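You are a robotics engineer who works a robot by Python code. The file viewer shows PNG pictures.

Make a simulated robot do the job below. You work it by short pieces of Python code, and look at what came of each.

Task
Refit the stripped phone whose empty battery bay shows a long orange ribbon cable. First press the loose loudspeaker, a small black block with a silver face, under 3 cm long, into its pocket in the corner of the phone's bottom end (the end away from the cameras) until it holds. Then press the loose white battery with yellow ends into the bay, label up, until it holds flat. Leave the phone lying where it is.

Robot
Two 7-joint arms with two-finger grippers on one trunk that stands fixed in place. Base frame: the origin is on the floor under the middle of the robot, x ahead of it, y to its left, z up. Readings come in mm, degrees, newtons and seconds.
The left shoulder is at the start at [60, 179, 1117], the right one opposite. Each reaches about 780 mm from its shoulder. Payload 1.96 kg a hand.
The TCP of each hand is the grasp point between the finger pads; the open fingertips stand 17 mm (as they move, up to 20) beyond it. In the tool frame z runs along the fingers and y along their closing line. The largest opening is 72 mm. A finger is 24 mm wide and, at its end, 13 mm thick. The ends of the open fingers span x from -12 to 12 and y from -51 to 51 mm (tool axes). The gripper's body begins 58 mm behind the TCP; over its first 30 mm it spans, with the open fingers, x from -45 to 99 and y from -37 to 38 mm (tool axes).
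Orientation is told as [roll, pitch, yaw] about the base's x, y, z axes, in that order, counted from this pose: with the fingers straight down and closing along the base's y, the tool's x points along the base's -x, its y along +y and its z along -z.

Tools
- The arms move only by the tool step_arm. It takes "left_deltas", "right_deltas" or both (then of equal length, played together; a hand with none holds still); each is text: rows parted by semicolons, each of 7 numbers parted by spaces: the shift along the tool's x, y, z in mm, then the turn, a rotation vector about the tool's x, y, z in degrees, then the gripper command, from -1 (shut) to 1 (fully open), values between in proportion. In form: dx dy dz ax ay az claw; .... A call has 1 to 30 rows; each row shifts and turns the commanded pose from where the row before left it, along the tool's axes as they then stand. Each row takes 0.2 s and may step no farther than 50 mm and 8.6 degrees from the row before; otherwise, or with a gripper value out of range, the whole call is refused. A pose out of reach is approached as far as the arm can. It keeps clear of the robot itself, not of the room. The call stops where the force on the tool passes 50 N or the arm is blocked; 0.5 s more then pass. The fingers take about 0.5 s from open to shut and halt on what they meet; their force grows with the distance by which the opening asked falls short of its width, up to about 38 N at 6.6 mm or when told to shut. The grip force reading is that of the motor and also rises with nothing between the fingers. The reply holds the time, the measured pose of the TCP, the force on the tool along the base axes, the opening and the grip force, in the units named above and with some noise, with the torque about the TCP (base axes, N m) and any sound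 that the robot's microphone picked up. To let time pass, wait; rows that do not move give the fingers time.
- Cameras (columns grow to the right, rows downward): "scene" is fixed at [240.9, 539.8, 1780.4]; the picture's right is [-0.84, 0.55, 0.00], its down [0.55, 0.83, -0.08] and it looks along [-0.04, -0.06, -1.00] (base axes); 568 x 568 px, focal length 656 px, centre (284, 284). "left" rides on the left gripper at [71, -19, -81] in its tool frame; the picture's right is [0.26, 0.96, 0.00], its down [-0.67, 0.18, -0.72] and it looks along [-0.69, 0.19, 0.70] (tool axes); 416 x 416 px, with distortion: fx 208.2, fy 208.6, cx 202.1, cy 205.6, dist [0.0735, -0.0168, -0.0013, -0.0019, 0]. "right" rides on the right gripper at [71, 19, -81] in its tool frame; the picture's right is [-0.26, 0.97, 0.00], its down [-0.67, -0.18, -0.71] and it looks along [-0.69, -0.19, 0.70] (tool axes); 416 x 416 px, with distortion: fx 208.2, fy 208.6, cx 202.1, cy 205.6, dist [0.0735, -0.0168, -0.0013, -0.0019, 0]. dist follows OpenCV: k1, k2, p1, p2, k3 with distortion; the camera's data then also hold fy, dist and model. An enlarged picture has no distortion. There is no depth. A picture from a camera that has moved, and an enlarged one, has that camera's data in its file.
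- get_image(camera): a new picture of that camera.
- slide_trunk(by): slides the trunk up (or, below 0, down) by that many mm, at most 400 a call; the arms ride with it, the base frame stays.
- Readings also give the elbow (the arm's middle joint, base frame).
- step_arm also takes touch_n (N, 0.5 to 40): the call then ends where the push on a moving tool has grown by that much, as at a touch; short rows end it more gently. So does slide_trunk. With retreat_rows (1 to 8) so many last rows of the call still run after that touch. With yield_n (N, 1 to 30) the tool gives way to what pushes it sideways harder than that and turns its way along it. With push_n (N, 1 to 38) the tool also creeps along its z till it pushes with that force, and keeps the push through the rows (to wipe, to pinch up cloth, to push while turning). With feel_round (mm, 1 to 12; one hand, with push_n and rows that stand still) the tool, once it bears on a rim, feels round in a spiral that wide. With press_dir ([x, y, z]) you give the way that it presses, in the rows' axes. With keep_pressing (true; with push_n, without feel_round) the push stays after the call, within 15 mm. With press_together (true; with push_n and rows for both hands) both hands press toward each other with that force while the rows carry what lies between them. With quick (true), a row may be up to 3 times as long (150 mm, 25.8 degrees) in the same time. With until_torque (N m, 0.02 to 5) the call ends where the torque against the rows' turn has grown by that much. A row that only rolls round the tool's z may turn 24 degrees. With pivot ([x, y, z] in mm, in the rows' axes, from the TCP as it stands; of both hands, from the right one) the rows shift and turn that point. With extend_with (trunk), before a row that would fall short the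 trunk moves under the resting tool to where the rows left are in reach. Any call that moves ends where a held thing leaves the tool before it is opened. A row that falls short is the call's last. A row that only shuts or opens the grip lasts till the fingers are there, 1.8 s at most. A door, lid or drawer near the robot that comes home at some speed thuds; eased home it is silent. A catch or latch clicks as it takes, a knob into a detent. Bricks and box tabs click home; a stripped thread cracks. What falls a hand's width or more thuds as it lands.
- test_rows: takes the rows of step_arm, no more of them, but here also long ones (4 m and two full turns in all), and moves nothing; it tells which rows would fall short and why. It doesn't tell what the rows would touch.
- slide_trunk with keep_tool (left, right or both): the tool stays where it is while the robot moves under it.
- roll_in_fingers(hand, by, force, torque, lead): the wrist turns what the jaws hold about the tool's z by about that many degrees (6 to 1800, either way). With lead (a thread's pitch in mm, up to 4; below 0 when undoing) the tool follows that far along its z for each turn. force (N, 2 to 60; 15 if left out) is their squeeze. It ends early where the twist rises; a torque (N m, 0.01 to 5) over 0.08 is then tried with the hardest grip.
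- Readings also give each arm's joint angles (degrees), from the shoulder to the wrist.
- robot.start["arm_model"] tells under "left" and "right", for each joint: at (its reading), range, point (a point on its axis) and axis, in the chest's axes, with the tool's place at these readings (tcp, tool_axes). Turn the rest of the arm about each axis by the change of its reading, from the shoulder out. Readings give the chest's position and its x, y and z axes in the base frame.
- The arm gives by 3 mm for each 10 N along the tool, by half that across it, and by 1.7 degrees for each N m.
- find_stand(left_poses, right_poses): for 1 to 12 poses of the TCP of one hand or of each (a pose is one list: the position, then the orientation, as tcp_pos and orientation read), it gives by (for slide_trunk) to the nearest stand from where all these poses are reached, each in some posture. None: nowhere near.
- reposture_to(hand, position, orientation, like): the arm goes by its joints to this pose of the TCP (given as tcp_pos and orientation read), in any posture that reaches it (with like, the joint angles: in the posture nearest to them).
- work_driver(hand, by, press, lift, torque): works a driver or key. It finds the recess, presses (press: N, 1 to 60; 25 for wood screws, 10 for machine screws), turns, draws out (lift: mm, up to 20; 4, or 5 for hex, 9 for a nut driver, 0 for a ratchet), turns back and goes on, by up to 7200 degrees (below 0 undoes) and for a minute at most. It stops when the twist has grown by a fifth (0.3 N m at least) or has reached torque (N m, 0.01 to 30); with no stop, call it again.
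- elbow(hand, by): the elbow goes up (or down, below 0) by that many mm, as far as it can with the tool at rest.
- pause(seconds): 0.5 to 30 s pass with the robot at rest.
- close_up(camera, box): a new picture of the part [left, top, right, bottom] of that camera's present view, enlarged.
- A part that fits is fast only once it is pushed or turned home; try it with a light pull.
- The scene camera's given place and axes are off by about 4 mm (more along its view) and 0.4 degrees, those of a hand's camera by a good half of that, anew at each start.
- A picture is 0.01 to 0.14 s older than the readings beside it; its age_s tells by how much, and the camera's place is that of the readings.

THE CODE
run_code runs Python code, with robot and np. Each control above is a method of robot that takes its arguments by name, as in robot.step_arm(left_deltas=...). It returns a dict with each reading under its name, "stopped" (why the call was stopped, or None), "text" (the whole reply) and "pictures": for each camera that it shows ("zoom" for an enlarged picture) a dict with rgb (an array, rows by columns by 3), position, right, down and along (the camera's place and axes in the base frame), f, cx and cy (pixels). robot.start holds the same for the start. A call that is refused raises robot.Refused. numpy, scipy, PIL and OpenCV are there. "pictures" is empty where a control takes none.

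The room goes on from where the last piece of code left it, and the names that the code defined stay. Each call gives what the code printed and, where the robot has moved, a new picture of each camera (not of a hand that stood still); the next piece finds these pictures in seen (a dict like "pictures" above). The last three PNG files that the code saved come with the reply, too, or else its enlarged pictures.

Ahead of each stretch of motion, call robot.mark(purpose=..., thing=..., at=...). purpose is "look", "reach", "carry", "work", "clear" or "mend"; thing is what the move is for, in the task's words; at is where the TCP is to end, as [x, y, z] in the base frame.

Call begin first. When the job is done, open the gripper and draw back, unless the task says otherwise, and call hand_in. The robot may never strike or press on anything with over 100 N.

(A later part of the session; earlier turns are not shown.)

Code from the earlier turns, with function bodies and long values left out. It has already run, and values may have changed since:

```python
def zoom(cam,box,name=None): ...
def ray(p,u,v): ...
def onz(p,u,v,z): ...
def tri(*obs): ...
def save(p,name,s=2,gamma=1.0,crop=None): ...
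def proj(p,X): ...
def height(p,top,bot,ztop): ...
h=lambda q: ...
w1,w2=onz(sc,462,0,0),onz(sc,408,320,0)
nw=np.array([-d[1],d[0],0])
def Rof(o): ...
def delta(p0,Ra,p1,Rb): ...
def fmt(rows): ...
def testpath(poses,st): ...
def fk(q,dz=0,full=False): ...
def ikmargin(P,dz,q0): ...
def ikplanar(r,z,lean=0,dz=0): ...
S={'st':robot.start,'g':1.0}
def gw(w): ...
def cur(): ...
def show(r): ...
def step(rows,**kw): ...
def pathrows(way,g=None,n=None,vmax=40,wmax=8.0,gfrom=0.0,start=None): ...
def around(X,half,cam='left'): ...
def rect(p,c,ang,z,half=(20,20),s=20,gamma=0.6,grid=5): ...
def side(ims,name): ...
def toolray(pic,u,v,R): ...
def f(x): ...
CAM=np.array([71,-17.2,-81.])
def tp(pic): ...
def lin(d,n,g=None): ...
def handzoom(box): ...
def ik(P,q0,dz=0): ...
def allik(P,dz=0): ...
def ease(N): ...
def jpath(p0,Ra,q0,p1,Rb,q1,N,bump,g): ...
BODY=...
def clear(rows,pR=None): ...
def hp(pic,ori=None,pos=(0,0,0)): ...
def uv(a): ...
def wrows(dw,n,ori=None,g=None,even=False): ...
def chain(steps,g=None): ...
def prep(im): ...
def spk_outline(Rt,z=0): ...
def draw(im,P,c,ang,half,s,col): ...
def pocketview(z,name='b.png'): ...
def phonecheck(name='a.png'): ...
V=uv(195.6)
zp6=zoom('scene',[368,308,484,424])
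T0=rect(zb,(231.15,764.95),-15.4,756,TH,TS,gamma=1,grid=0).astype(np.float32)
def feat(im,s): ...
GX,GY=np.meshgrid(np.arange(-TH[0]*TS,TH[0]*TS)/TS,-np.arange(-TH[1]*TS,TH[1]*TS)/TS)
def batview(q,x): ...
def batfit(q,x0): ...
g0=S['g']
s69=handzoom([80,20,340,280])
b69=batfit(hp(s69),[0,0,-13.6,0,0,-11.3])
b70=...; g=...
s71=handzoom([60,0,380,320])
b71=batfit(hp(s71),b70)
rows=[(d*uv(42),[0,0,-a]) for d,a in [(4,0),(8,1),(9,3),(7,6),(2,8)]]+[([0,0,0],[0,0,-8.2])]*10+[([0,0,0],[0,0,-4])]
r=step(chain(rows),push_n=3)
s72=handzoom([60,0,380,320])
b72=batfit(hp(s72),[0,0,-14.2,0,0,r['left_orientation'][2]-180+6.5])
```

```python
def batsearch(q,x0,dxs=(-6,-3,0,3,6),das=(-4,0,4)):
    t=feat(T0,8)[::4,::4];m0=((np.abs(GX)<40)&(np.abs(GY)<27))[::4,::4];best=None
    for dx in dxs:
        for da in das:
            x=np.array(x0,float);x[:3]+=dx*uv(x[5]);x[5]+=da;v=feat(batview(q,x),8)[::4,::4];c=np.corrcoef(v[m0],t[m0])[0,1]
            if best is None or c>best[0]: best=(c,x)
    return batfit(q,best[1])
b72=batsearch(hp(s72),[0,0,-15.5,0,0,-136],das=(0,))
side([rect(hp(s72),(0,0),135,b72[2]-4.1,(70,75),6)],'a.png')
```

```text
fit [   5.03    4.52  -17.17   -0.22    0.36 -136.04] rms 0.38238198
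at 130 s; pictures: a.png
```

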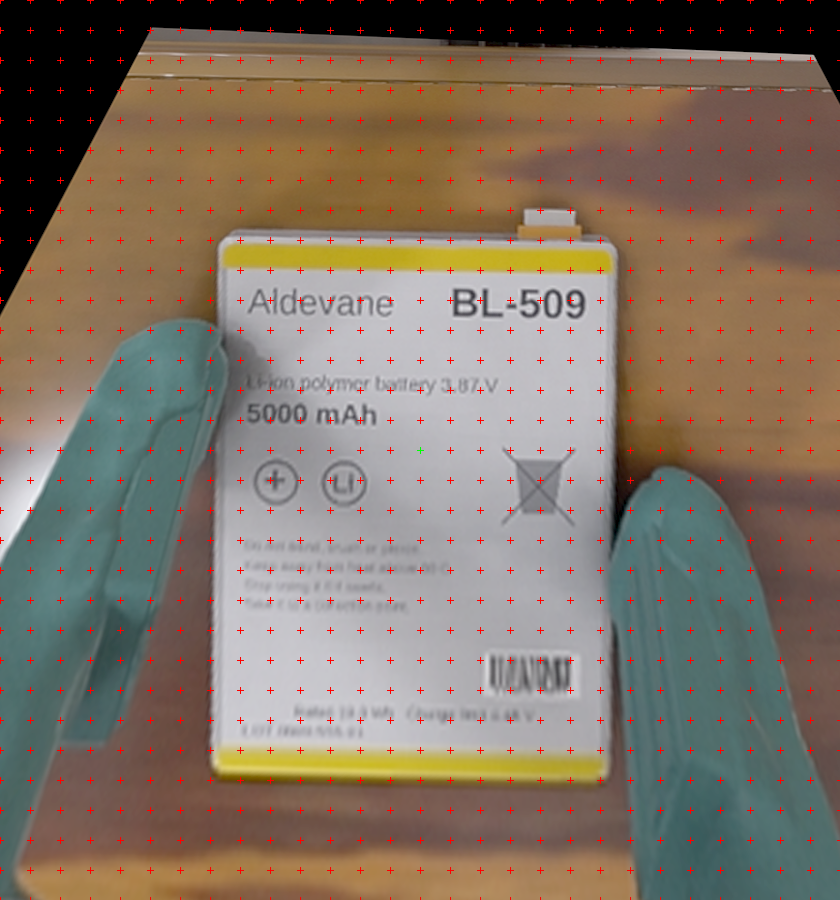

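```python
g0=S['g'];g=gw(66.3);ax=uv(34)
r=step(chain([([0,0,-0.3],[0,0,-5],g0),([0,0,0],[0,0,-5],g0),([0,0,0.5],[0,0,5],g0),([2.8,1.8,0],0.4*ax+[0,0,6],g),([2.9,1.8,-1],0.4*ax+[0,0,5.5],g)]))
r=step(chain([([0,0,-1.3],[0,0,0])]*6),touch_n=5)
s73=handzoom([60,0,380,320]);b73=batsearch(hp(s73),[0,0,-13.6,0,0,-146],dxs=(-3,0,3))
side([rect(hp(s73),(0,0),135,b73[2]-4.1,(70,80),6)],'a.png')
```

```text
t 131.2 pos [210.6, 592.1, 781.8] ori [0.0, 0.2, 34.0] F [0.6, -0.8, -0.3] M [-0.03, -0.01, -0.01] w 66.2 gf 0.0 q [77.0, 60.1, 8.8, 90.1, -14.9, 30.9, -25.7] stop None
{"left joints allow a turn about the tool's z of": [180.0, -250.0]}
t 132.6 pos [210.4, 590.5, 778.3] ori [0.0, 0.1, 34.1] F [-0.9, 0.5, 1.0] M [-0.04, 0.0, -0.04] w 66.2 gf 0.1 q [76.9, 60.4, 8.6, 90.2, -14.9, 30.5, -25.6] stop stopped in row 5 (left hand): the force on the tool changed by as much as was asked; the commanded pose now lies on the row's line, as far along as the tool got
{"left joints allow a turn about the tool's z of": [180.0, -250.0], 'stopped in row 5 (left hand)': "the force on the tool changed by as much as was asked; the commanded pose now lies on the row's line, as far along as the tool got"}
fit [  -0.14    0.08  -13.34   -0.02    0.19 -142.85] rms 0.35131603
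at 133 s; pictures: scene, left, a.png
```

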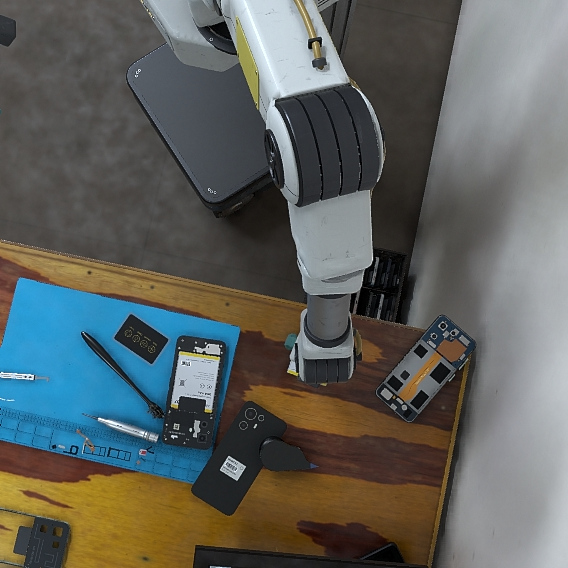

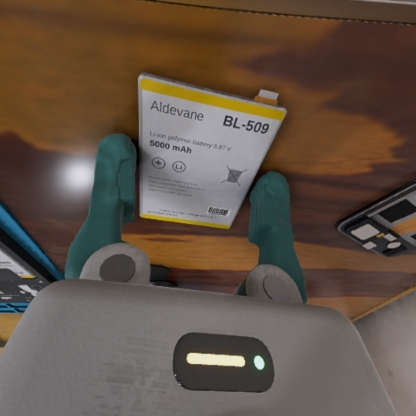

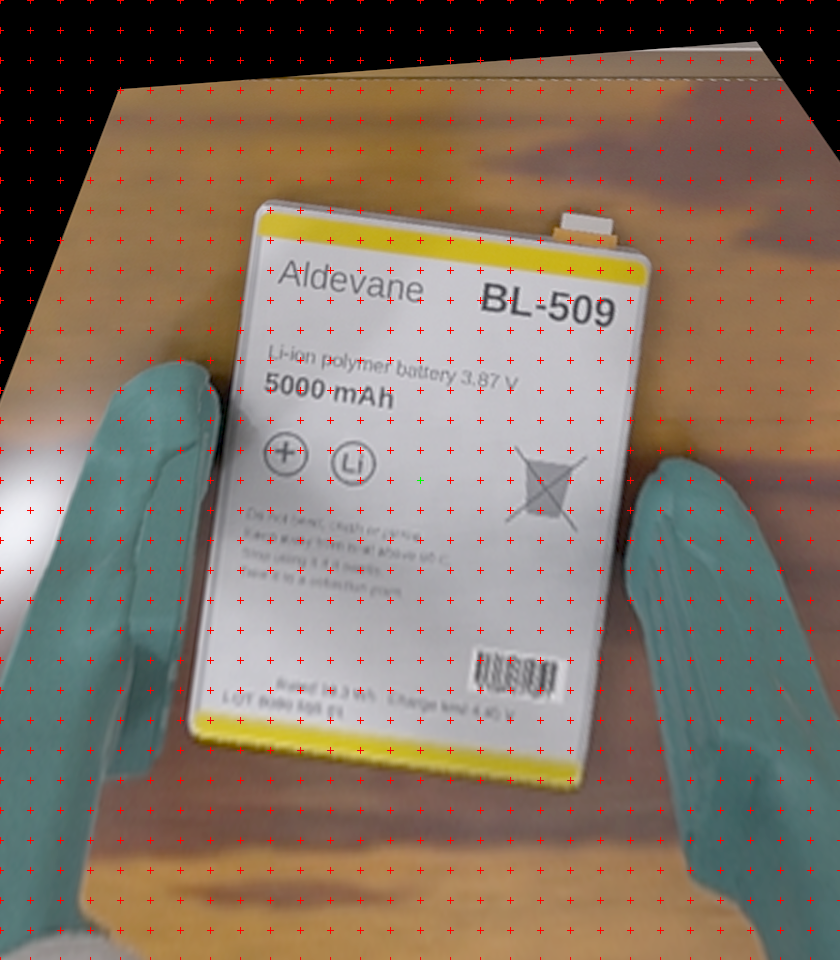

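```python
r=step(chain([([0,0,-0.6],[0,0,0])])+[[0,0,0,0,0,0,gw(59.2)]]*2)
s74=handzoom([80,20,340,280]);b74=batsearch(hp(s74),list(1.3*uv(124)+[0,0,-15.2])+[2.2,0,-145.5],dxs=(0,),das=(-2,0,2))
if b74[3]>1.0:
    r=step(chain([(d*uv(225),[0,0,0]) for d in (2,4,5,5,5,5,5,5,3)]),touch_n=11)
    s75=handzoom([60,0,380,320]);b75=batsearch(hp(s75),b74,dxs=(-6,-3,0))
    side([rect(hp(s75),(0,0),135,-20,(70,80),6)],'a.png')
```

```text
t 133.7 pos [209.3, 590.6, 781.4] ori [0.5, 0.0, 34.0] F [0.7, -0.9, 8.9] M [0.26, 0.15, -0.05] w 60.1 gf 2.9 q [76.5, 59.9, 8.3, 90.6, -15.1, 30.4, -25.2] stop None
{"left joints allow a turn about the tool's z of": [180.0, -250.0]}
fit [  -0.72    1.65  -15.31    2.01    0.15 -142.87] rms 0.2962954
t 135.8 pos [183.2, 565.3, 780.9] ori [0.8, -0.2, 33.8] F [4.4, 1.9, 10.7] M [0.3, 0.13, -0.08] w 60.1 gf 2.8 q [78.4, 55.8, 7.3, 100.1, -15.8, 24.3, -26.2] stop None
{"left joints allow a turn about the tool's z of": [180.0, -260.0]}
fit [  -0.76    1.79  -15.32    1.68    0.03 -143.12] rms 0.35179698
at 136 s; pictures: scene, left, a.png
```

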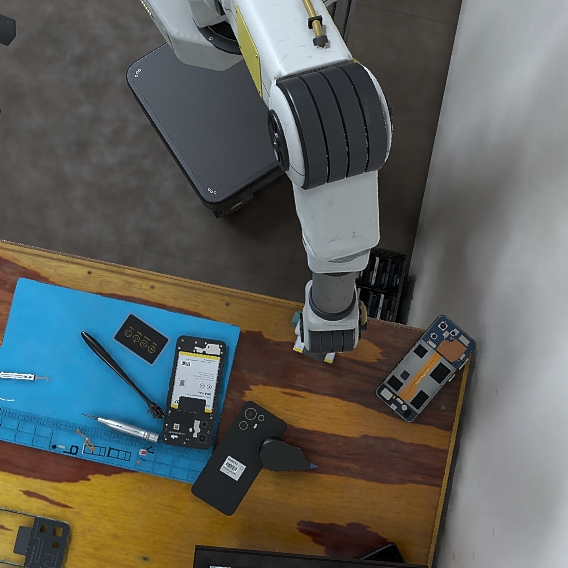

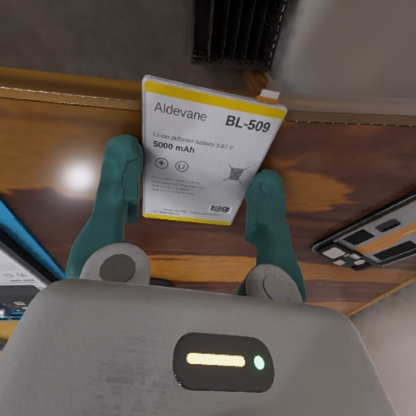

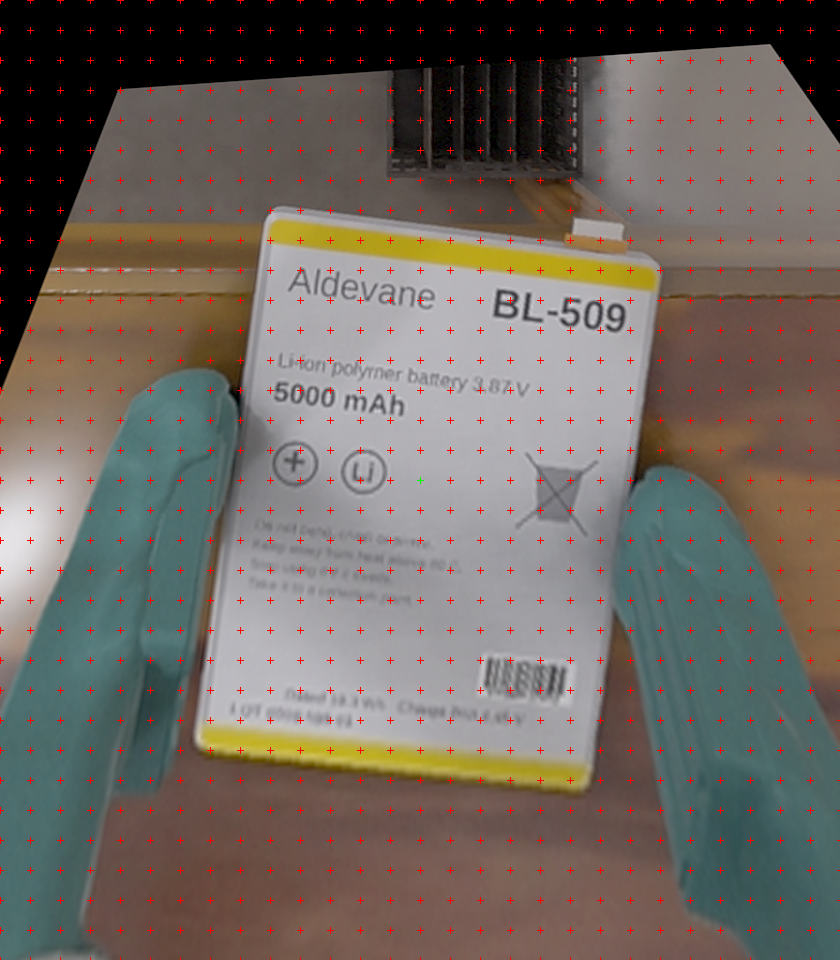

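```python
r=step(chain([(d*uv(225),[0,0,a]) for d,a in ((3,1.2),(5,2),(5,2),(5,2),(3.5,1),(1.5,0))]),touch_n=11)
s76=handzoom([60,0,380,320]);b76=batsearch(hp(s76),b75+[0,0,0,0,0,6],dxs=(-3,0,3))
side([rect(hp(s76),(0,0),135,-20.3,(70,60),7)],'a.png')
```

```text
t 137.3 pos [168.8, 550.7, 780.2] ori [0.8, -0.2, 41.7] F [3.3, 2.3, 12.7] M [0.41, 0.22, -0.15] w 60.1 gf 3.3 q [78.1, 53.7, 5.1, 105.3, -13.2, 20.8, -21.2] stop None
{"left joints allow a turn about the tool's z of": [190.0, -250.0]}
fit [  -1.02    1.66  -15.3     1.57   -0.06 -135.28] rms 0.35387412
at 137 s; pictures: scene, left, a.png
```

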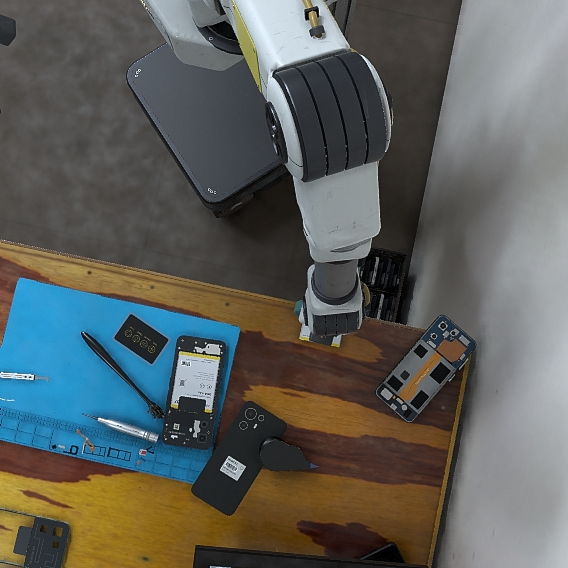

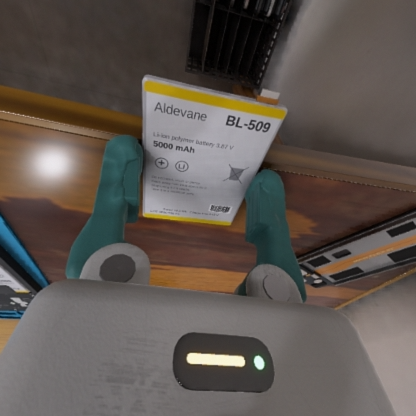

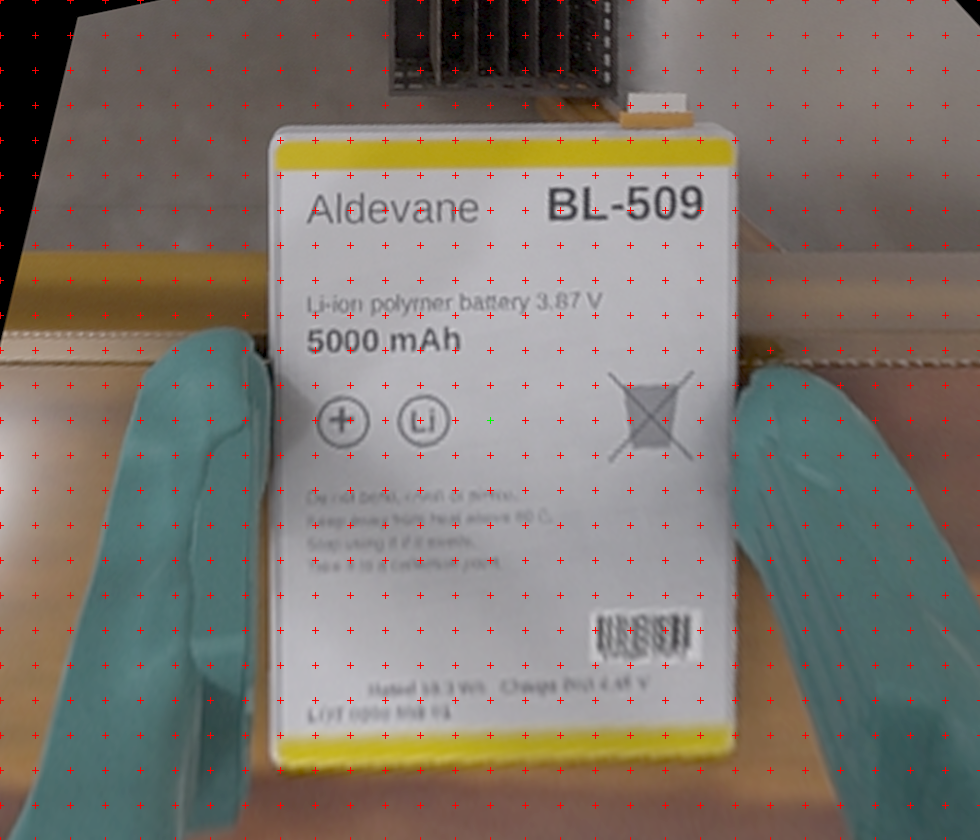

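```python
robot.mark(purpose='reach',thing='battery',at=[149,533,776])
g0=S['g'];g=gw(70.5);o=uv(225);l=uv(135)
r=step(chain([([0,0,4.5],[0,0,0],g0),([0,0,3.5],[0,0,0],g0),([0,0,0.5],[0,0,0],g),(3*o+0.6*l,[0,0,1],g),(9*o+0.7*l,[0,0,1],g),(9*o+0.6*l,[0,0,1],g),(5*o-[0,0,1],[0,0,0],g)]))
s77=handzoom([60,40,340,320]);b77=batsearch(hp(s77),list(-27*o+[0,0,-19.7])+[0,0,-135.3],dxs=(-3,0,3),das=(0,))
side([rect(hp(s77),-20*o,135,b77[2]-4.1,(60,60),8)],'a.png');print(b77[:3]@o,b77[:3]@l)
```

```text
t 139.4 pos [145.7, 530.4, 785.6] ori [0.1, 0.1, 45.2] F [0.6, 0.3, -0.8] M [0.01, -0.01, -0.04] w 70.1 gf 0.1 q [80.4, 50.7, 4.6, 111.4, -12.1, 18.2, -20.8] stop None
{"left joints allow a turn about the tool's z of": [190.0, -260.0]}
fit [  19.22   18.97  -20.04    0.04    0.01 -135.44] rms 0.36707506
-27.00194666777304 -0.17318835443199848
at 139 s; pictures: scene, left, a.png
```

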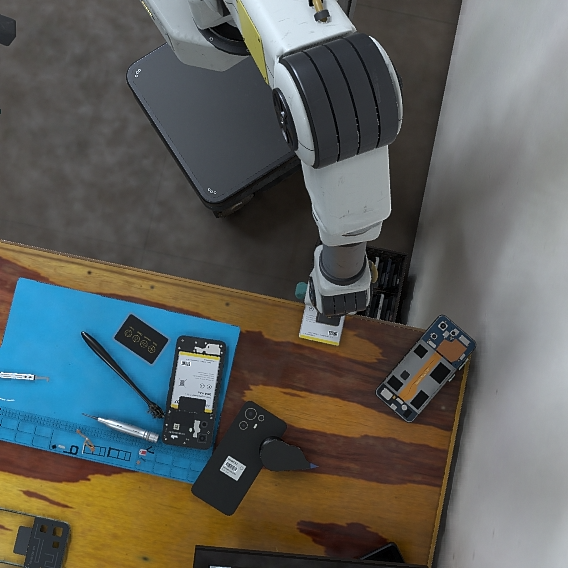

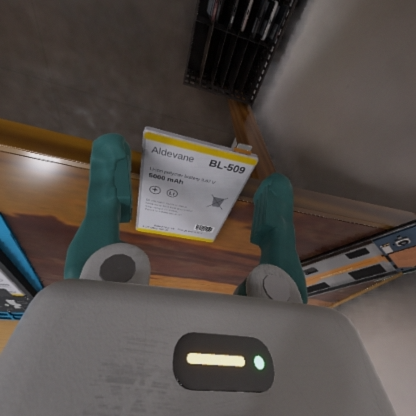

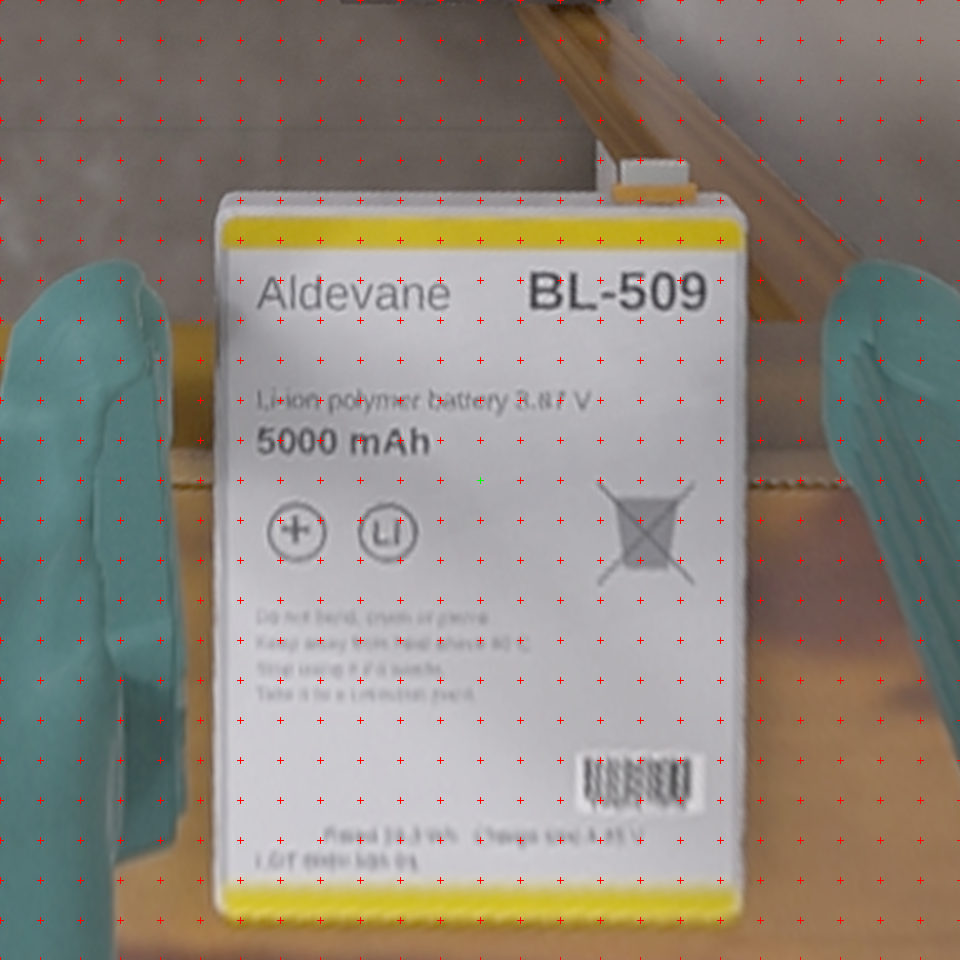

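```python
g=gw(66)
r=step(chain([(-1.5*o-[0,0,3],[0,0,-0.3],g),(-1.0*o-[0,0,3],[0,0,-0.3],g),([0,0,-2.7],[0,0,0],g)]),touch_n=3)
s78=handzoom([60,40,340,320]);b78=batsearch(hp(s78),list(-24.5*o+[0,0,-11.4])+[0,0,-135.4],dxs=(-2,0,2),das=(0,))
if -12.3<b78[2]<-10:
    r=step([[0,0,0,0,0,0,gw(56.5)]]*2)
    s79=handzoom([60,40,340,320]);b79=batfit(hp(s79),b78);save(s79,'a.png',1.5,0.6)
```

```text
t 140.5 pos [148.4, 532.1, 776.7] ori [0.3, 0.2, 44.7] F [0.2, -1.1, 0.7] M [-0.02, 0.0, -0.05] w 65.6 gf 0.0 q [80.0, 52.7, 4.4, 109.8, -12.3, 18.0, -20.9] stop None
{"left joints allow a turn about the tool's z of": [190.0, -260.0]}
fit [  18.3    17.11  -11.3    -0.19    0.03 -135.61] rms 0.36893457
t 141.5 pos [148.6, 532.1, 776.7] ori [0.2, 0.5, 44.7] F [-0.3, -0.2, 0.6] M [0.02, -0.02, 0.04] w 62.8 gf 29.4 q [79.9, 52.8, 4.3, 109.7, -12.3, 18.2, -20.8] stop None
{"left joints allow a turn about the tool's z of": [190.0, -260.0]}
fit [  17.8    17.88  -11.12   -0.06   -0.13 -136.1 ] rms 0.3820902
at 142 s; pictures: scene, left, a.png
```

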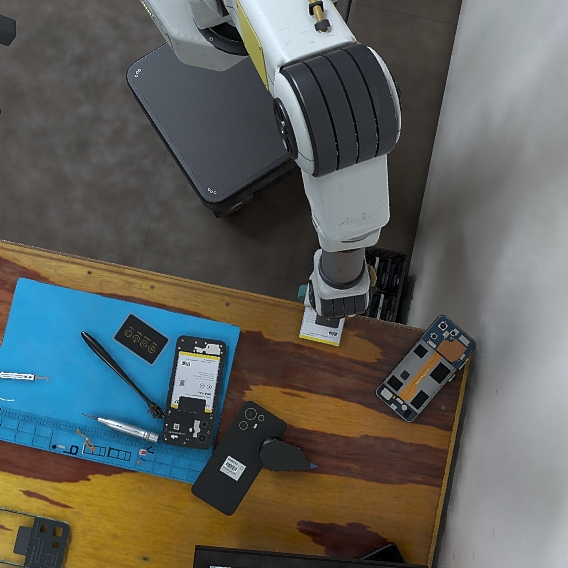

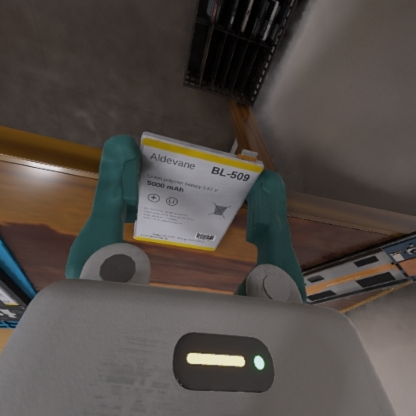

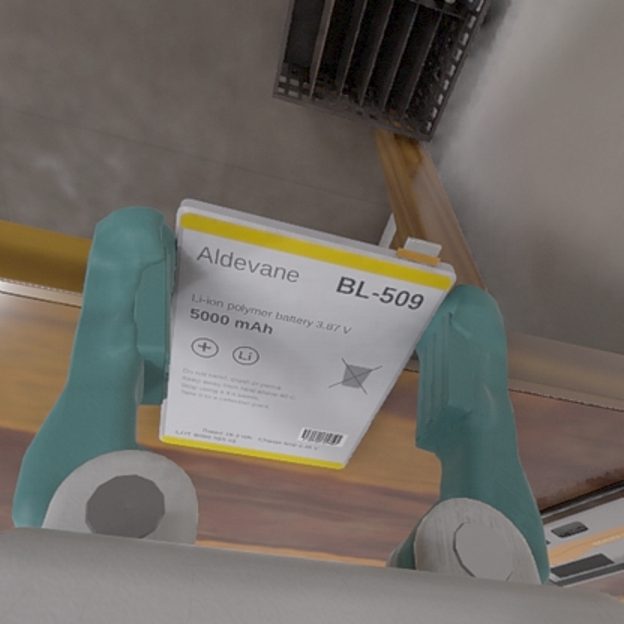

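```python
robot.mark(purpose='carry',thing='battery',at=[71,701,785])
r=step(chain([([0,0,2.5],[0,0,0]),([0,0,5],[0,0,0]),(-3*o+[0,0,6],[0,0,0]),(-9*o+[0,0,4],[0,0,0]),(-6*o+[0,0,1.5],[0,0,0])]))
s80=handzoom([60,40,340,320]);b80=batsearch(hp(s80),b79,dxs=(0,),das=(0,))
zp8=zoom('scene',[368,308,484,424])
side([rect(x,(98,709),105.7,757,(45,70),6) for x in (zp6,zp8)],'a.png')
```

```text
t 142.9 pos [163.6, 544.2, 795.2] ori [0.2, 0.6, 44.7] F [-0.1, 0.3, -0.5] M [-0.02, 0.02, 0.01] w 62.8 gf 29.7 q [78.7, 50.5, 5.1, 107.7, -11.4, 22.5, -20.2] stop None
{"left joints allow a turn about the tool's z of": [190.0, -250.0]}
fit [  17.77   17.83  -11.13   -0.06   -0.27 -136.1 ] rms 0.37369177
at 143 s; pictures: scene, left, a.png
```

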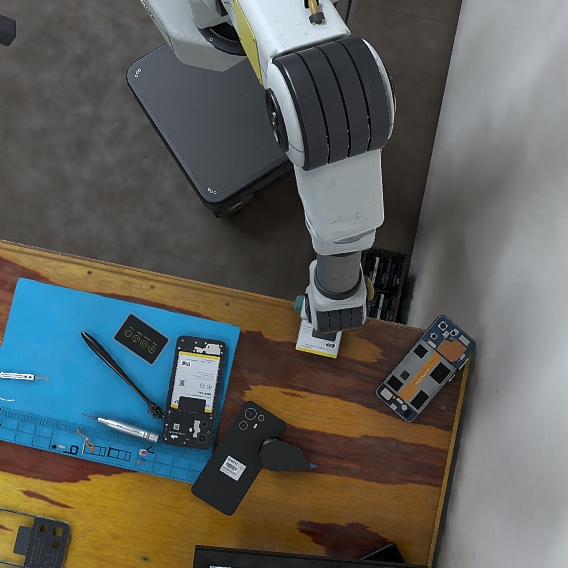

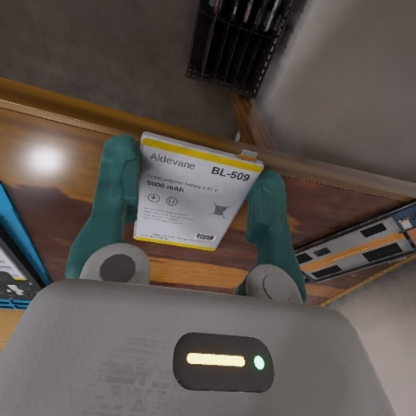

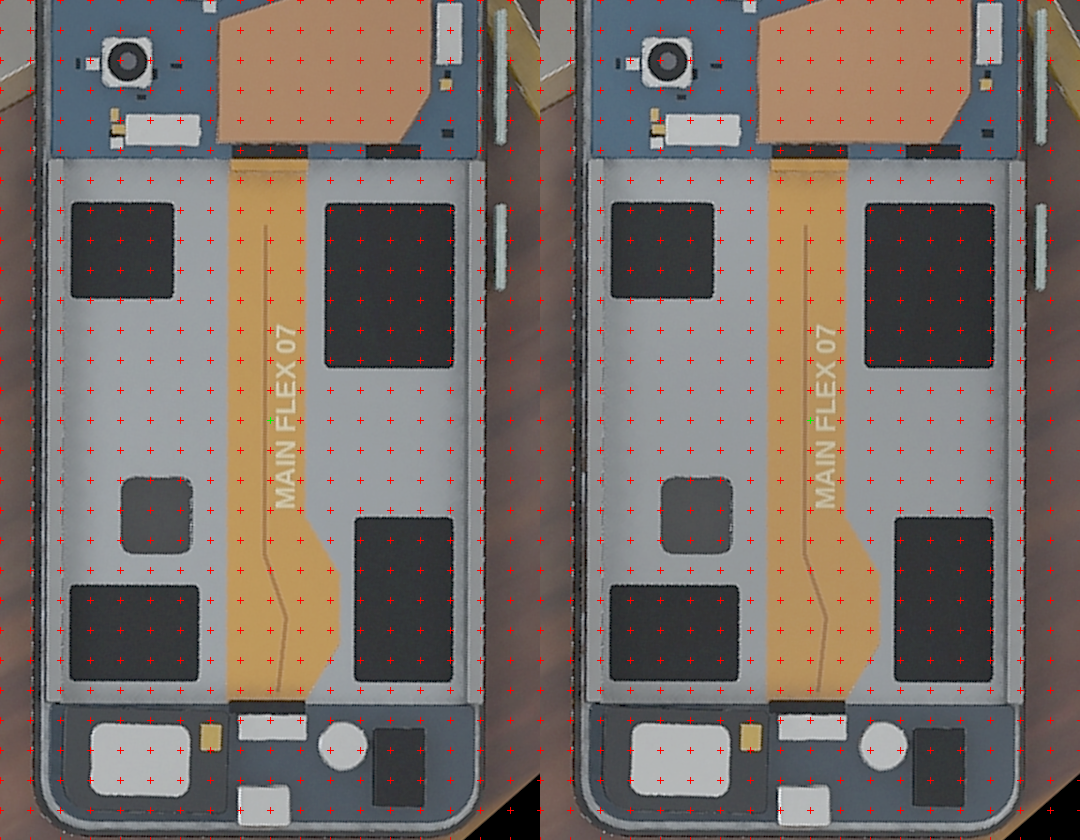

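```python
print(cur())
print(S['st']['text'])
```

```text
(array([163.6, 544.2, 795.2]), array([[-0.71, -0.7 , -0.01],
       [-0.7 ,  0.71, -0.  ],
       [ 0.01,  0.  , -1.  ]]))
t: 142.9
left_tcp_pos: [163.6, 544.2, 795.2]
left_orientation: [0.2, 0.6, 44.7]
left_force: [-0.1, 0.3, -0.5]
left_moment: [-0.02, 0.02, 0.01]
left_width: 62.8
left_grip_force: 29.7
left_joint angles: [78.7, 50.5, 5.1, 107.7, -11.4, 22.5, -20.2]
left_elbow: [108.1, 401.6, 1262.6]
right_tcp_pos: [398.1, 57.5, 962.2]
right_orientation: [-0.2, 0.1, 0.0]
right_force: [-0.2, 0.8, 0.1]
right_moment: [0.02, 0.01, -0.05]
right_width: 71.6
right_grip_force: 0.1
right_joint angles: [-28.6, 28.2, 7.4, 104.7, -4.7, 47.4, 38.2]
right_elbow: [198.9, -100.5, 1338.0]
left joints allow a turn about the tool's z of: [190.0, -250.0]
trunk travel left (down, up): [-662.0, 328.0]
chest position: [1.4, 2.3, 1116.3]
chest axes: [[1.0, 0.0, -0.001], [0.0, 1.0, -0.002], [0.001, 0.002, 1.0]]
at 143 s; pictures: none, as the robot has not moved
```

```python
sc=robot.get_image(camera='scene')['pictures']['scene']
save(sc,'sc.png',2,0.8)
zp9=zoom('scene',[368,308,484,424])
side([rect(zp9,(98,709),105.7,757,(50,100),6,grid=10)],'ph.png')
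rows=pathrows([[150,575,815,0,0.5,40],[71,701,800,0,0.5,16.4]],vmax=25)
print(len(rows));o=clear(rows);print(o.round(0))
print(robot.test_rows(left_deltas=fmt(rows))['text'])
h=robot.get_image(camera='left')['pictures']['left'];save(h,'h.png',2,0.8)
```

```text
9
min z body,tips,wrist; wall [857.61 781.9  987.51   5.5 ] end [ 71. 701. 800.]
[[ 858.  782.  988.  202.]
 [ 870.  794.  999.  185.]
 [ 873.  797. 1002.  158.]
 [ 872.  797. 1002.  130.]
 [ 871.  795. 1001.  101.]
 [ 868.  793.  998.   69.]
 [ 863.  788.  993.   34.]
 [ 859.  784.  989.   13.]
 [ 858.  782.  988.    5.]]
every row is in reach
at 143 s; pictures: scene, sc.png, ph.png, h.png
```

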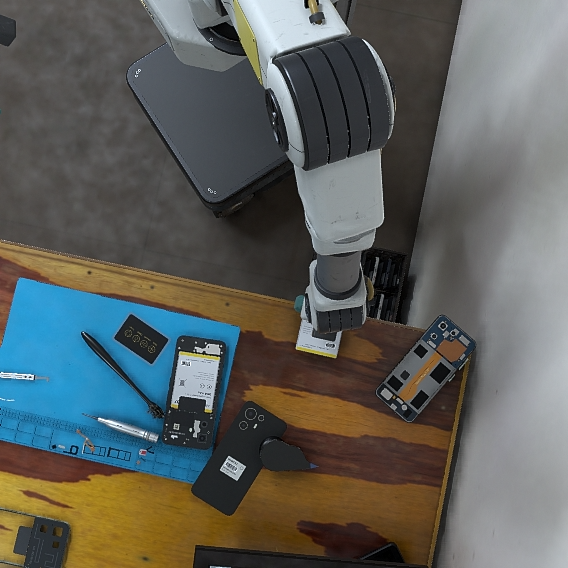

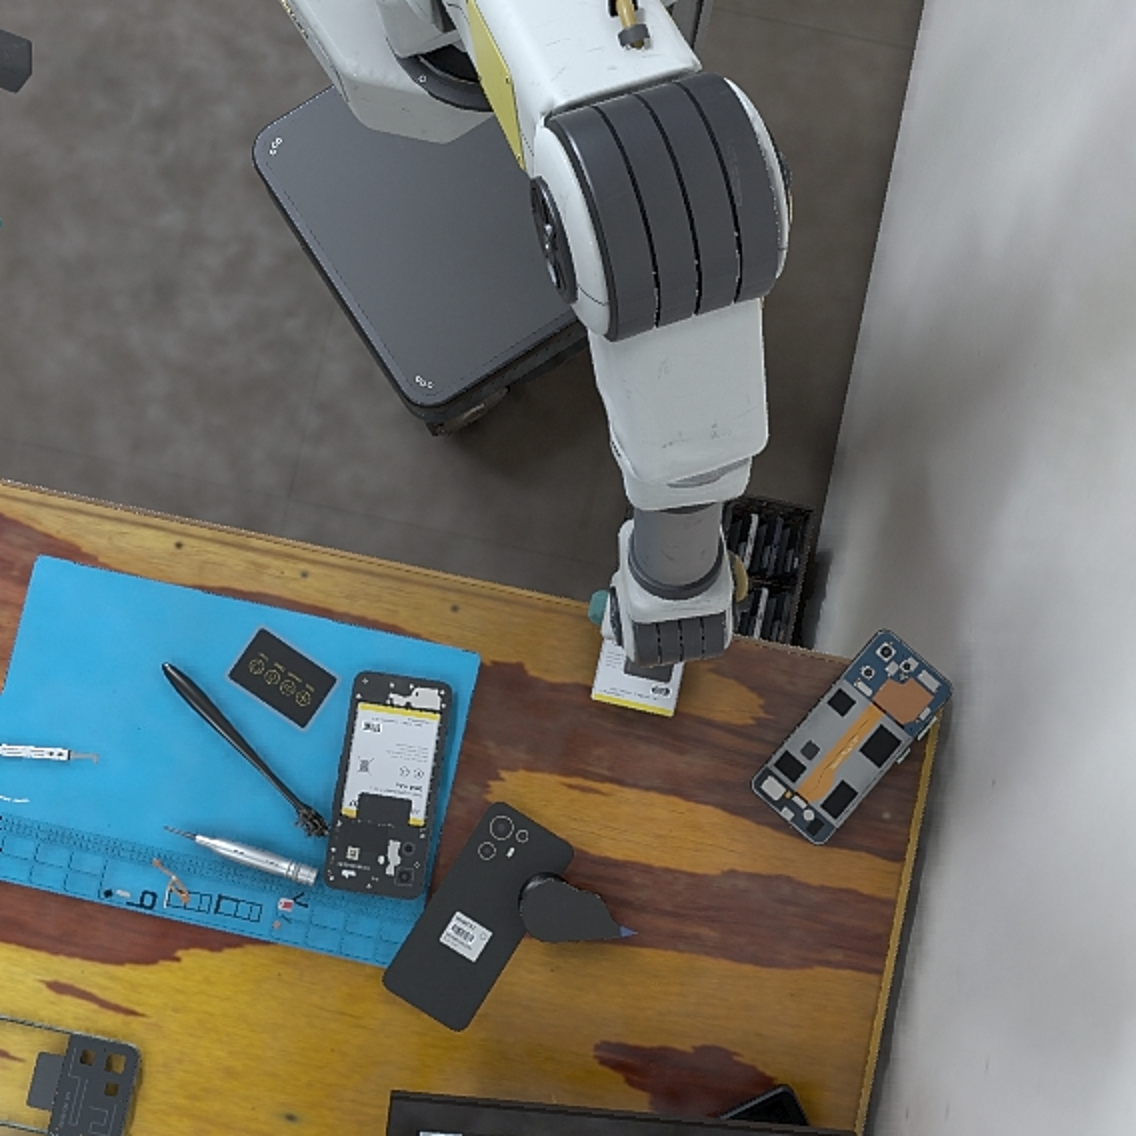

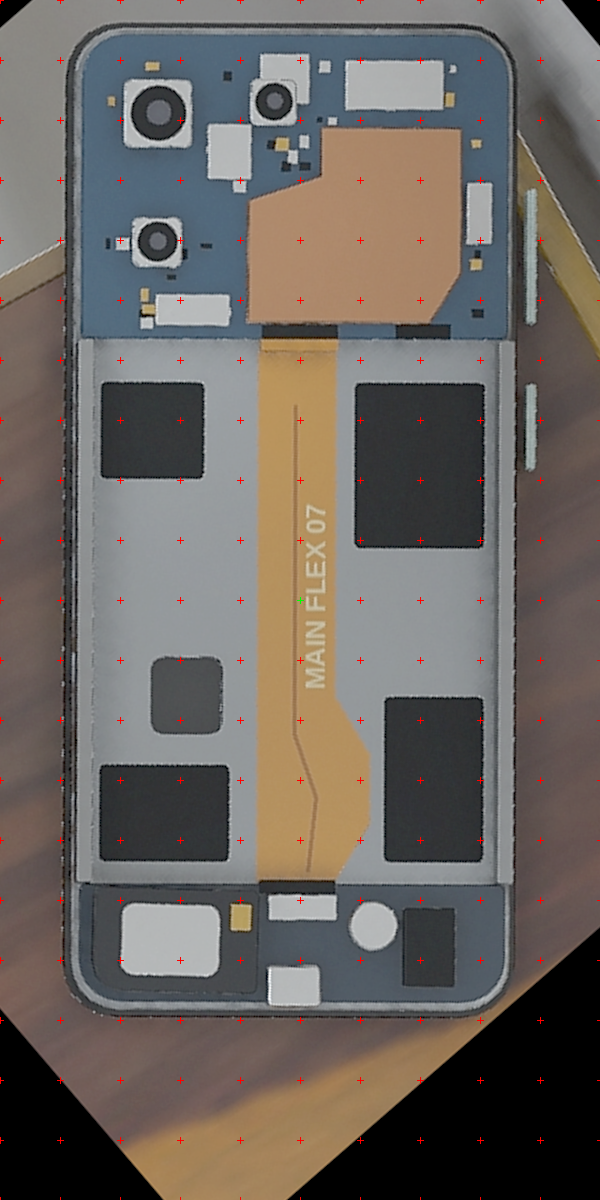

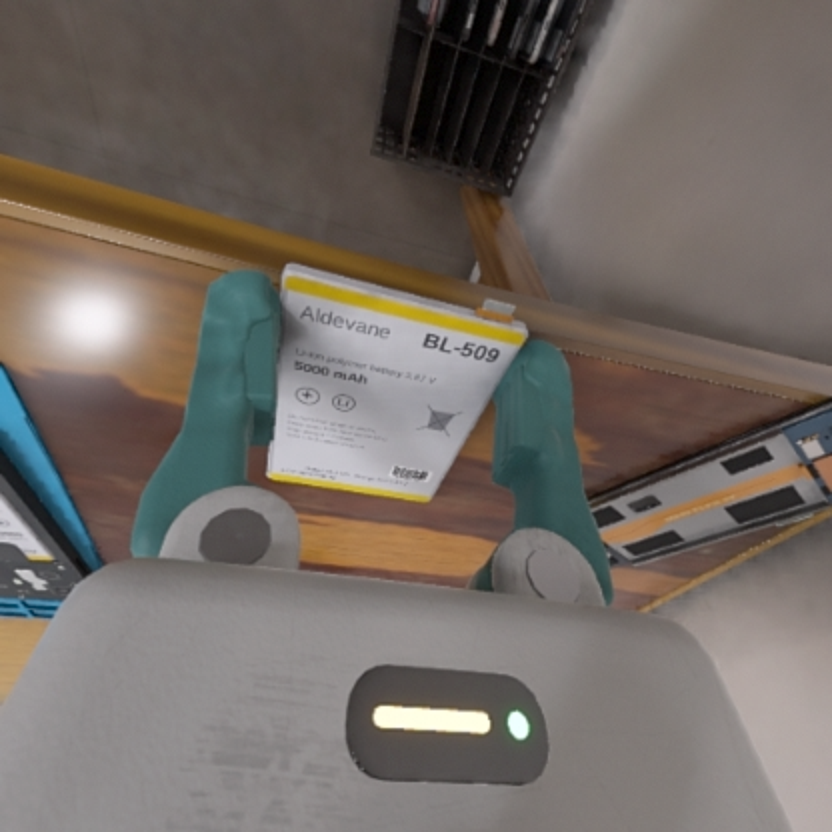

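```python
print(BODY, w1, nw, CAM)
R=Rof([0,4,16.4]);p=np.array([71,701,785.]);W=p+BODY@R.T;print(((w1-W)@nw).round(0), (w1-p)@nw, R.T@nw)
for k,v in robot.start['pictures'].items(): print(k)
save(robot.start['pictures']['scene'],'st.png',2,0.8)
z=zoom('scene',[270,220,410,360]);save(z,'z.png',1,0.8)
```

```text
[[ -45.  -40.  -58.]
 [ -45.  -40. -100.]
 [ -45.   40.  -58.]
 [ -45.   40. -100.]
 [  99.  -40.  -58.]
 [  99.  -40. -100.]
 [  99.   40.  -58.]
 [  99.   40. -100.]
 [ -12.  -24.   18.]
 [ -12.   24.   18.]
 [  12.  -24.   18.]
 [  12.   24.   18.]
 [ -55.  -55. -188.]
 [ -55.   55. -188.]
 [  55.  -55. -188.]
 [  55.   55. -188.]] [-694.13   28.42    0.  ] [-0.72  0.69  0.  ] [ 71.  -17.2 -81. ]
[148. 150.  79.  81.  77.  78.   7.   9. 115.  74. 104.  62. 171.  76.
 116.  21.] 89.32249217783948 [0.5  0.87 0.03]
scene
right
left
at 143 s; pictures: st.png, z.png
```

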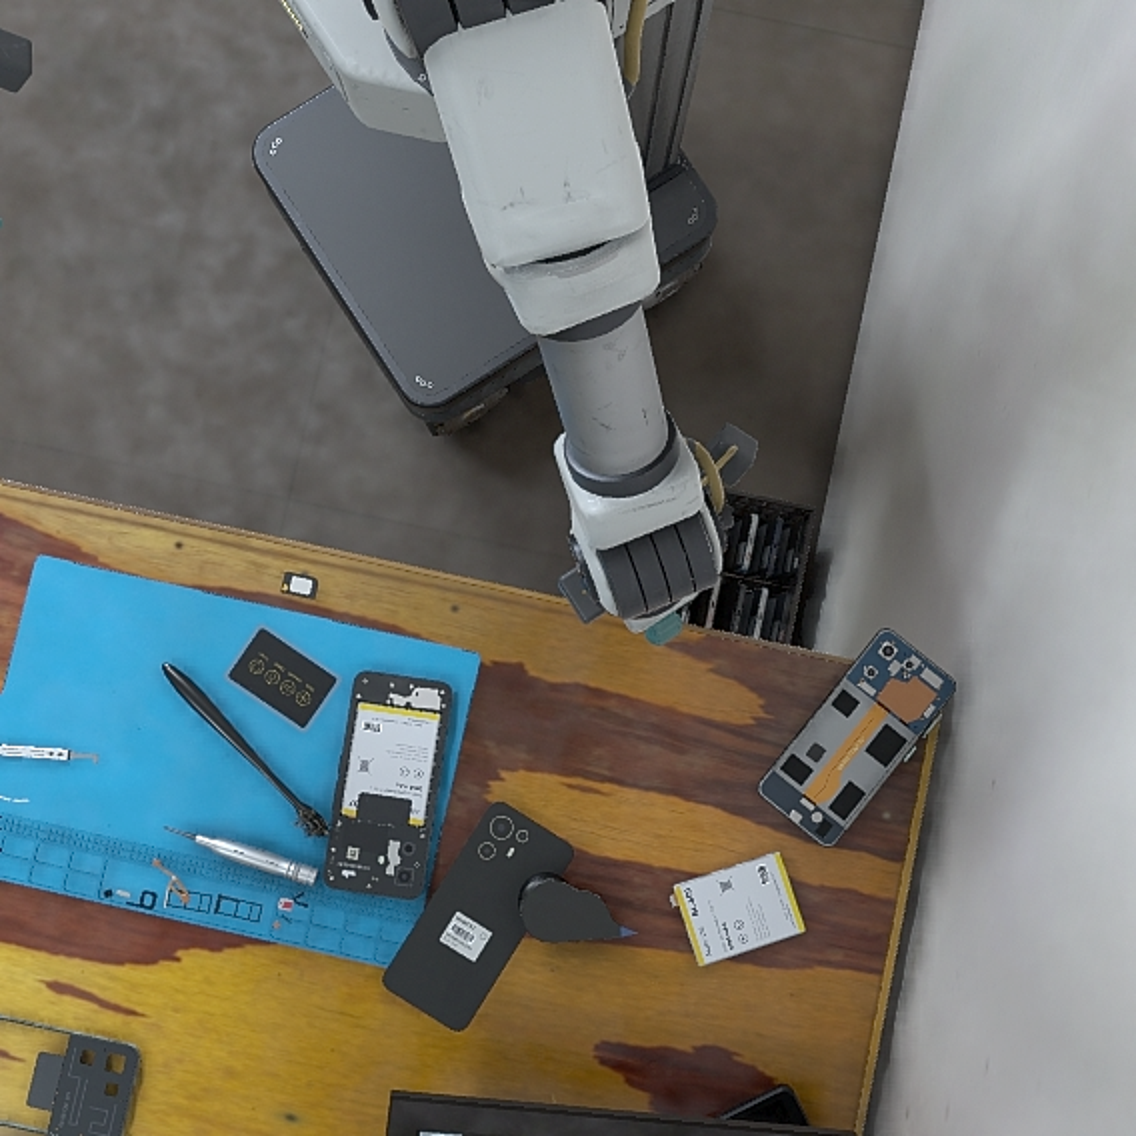

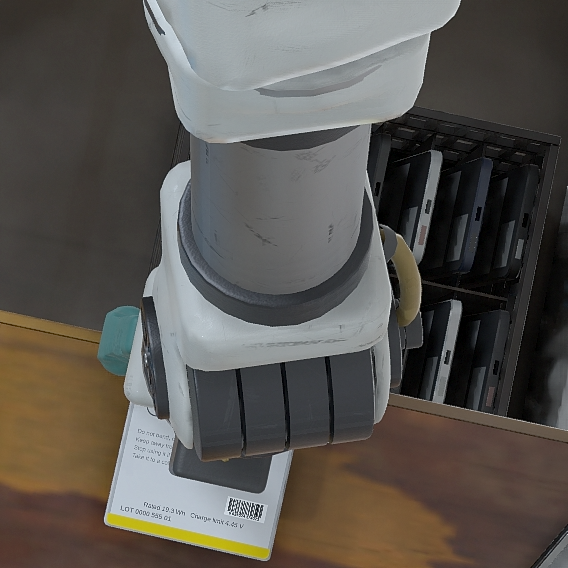

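```python
robot.mark(purpose='carry',thing='battery',at=[71,701,786])
rows=pathrows([[145,580,812,0,1.5,39],[72,700,800,0,4,16.4]],vmax=22)
r=step(rows)
s81=handzoom([60,20,340,300]);save(s81,'a.png',2,0.8)
z=zoom('scene',[350,260,520,430]);save(z,'z.png',1,0.8)
```

```text
t 145.4 pos [70.4, 701.6, 799.2] ori [0.0, 3.5, 16.4] F [-0.3, -0.9, -0.9] M [0.02, -0.01, -0.04] w 62.8 gf 29.7 q [94.3, 71.6, 11.9, 60.8, -19.1, 50.4, -61.4] stop None
{"left joints allow a turn about the tool's z of": [120.0, -260.0]}
at 145 s; pictures: scene, left, a.png, z.png
```

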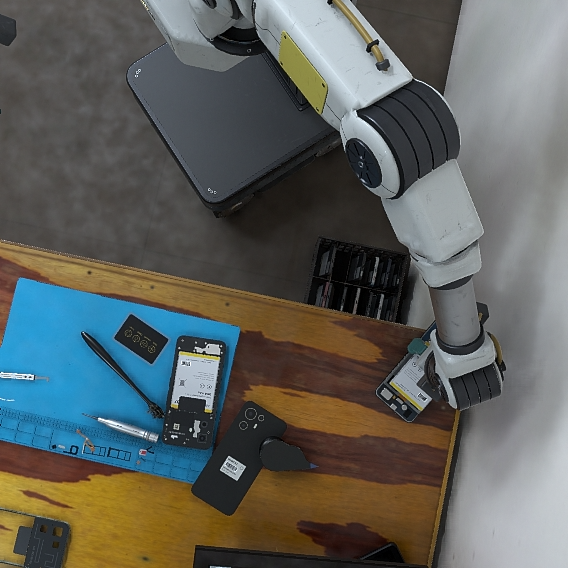

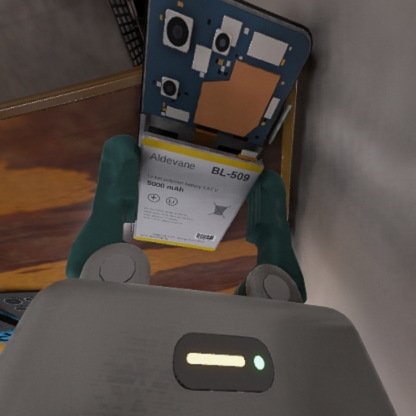

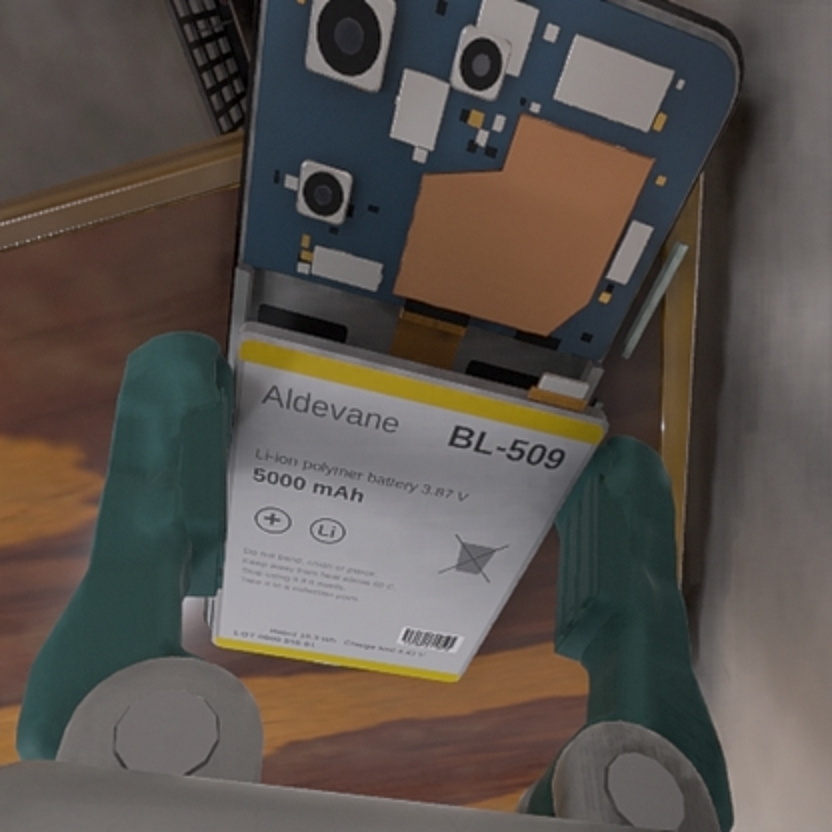

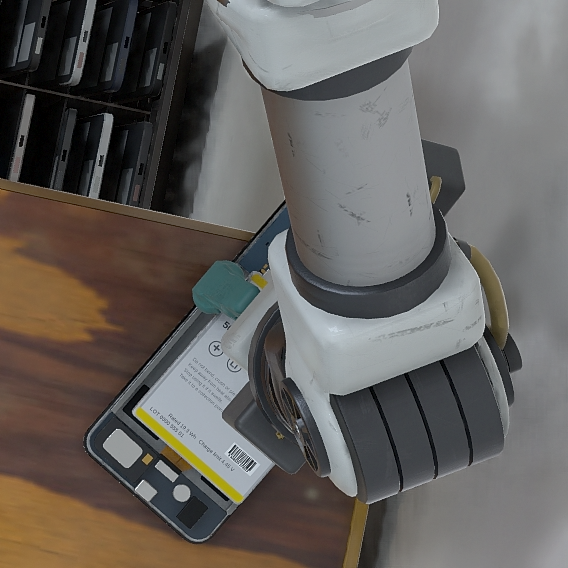

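```python
s81=handzoom([70,0,350,280]);q=hp(s81)
print(s81['tcp'])
A=rect(q,(0,0),105.7,-33,(50,70),7,grid=10)
B=rect(zp9,np.array([98,709])+23*V[:2],105.7,759,(50,70),7,grid=10)
side([A,B],'a.png')
```

```text
[ 70.4 701.6 799.2   0.    3.5  16.4]
at 145 s; pictures: a.png
```

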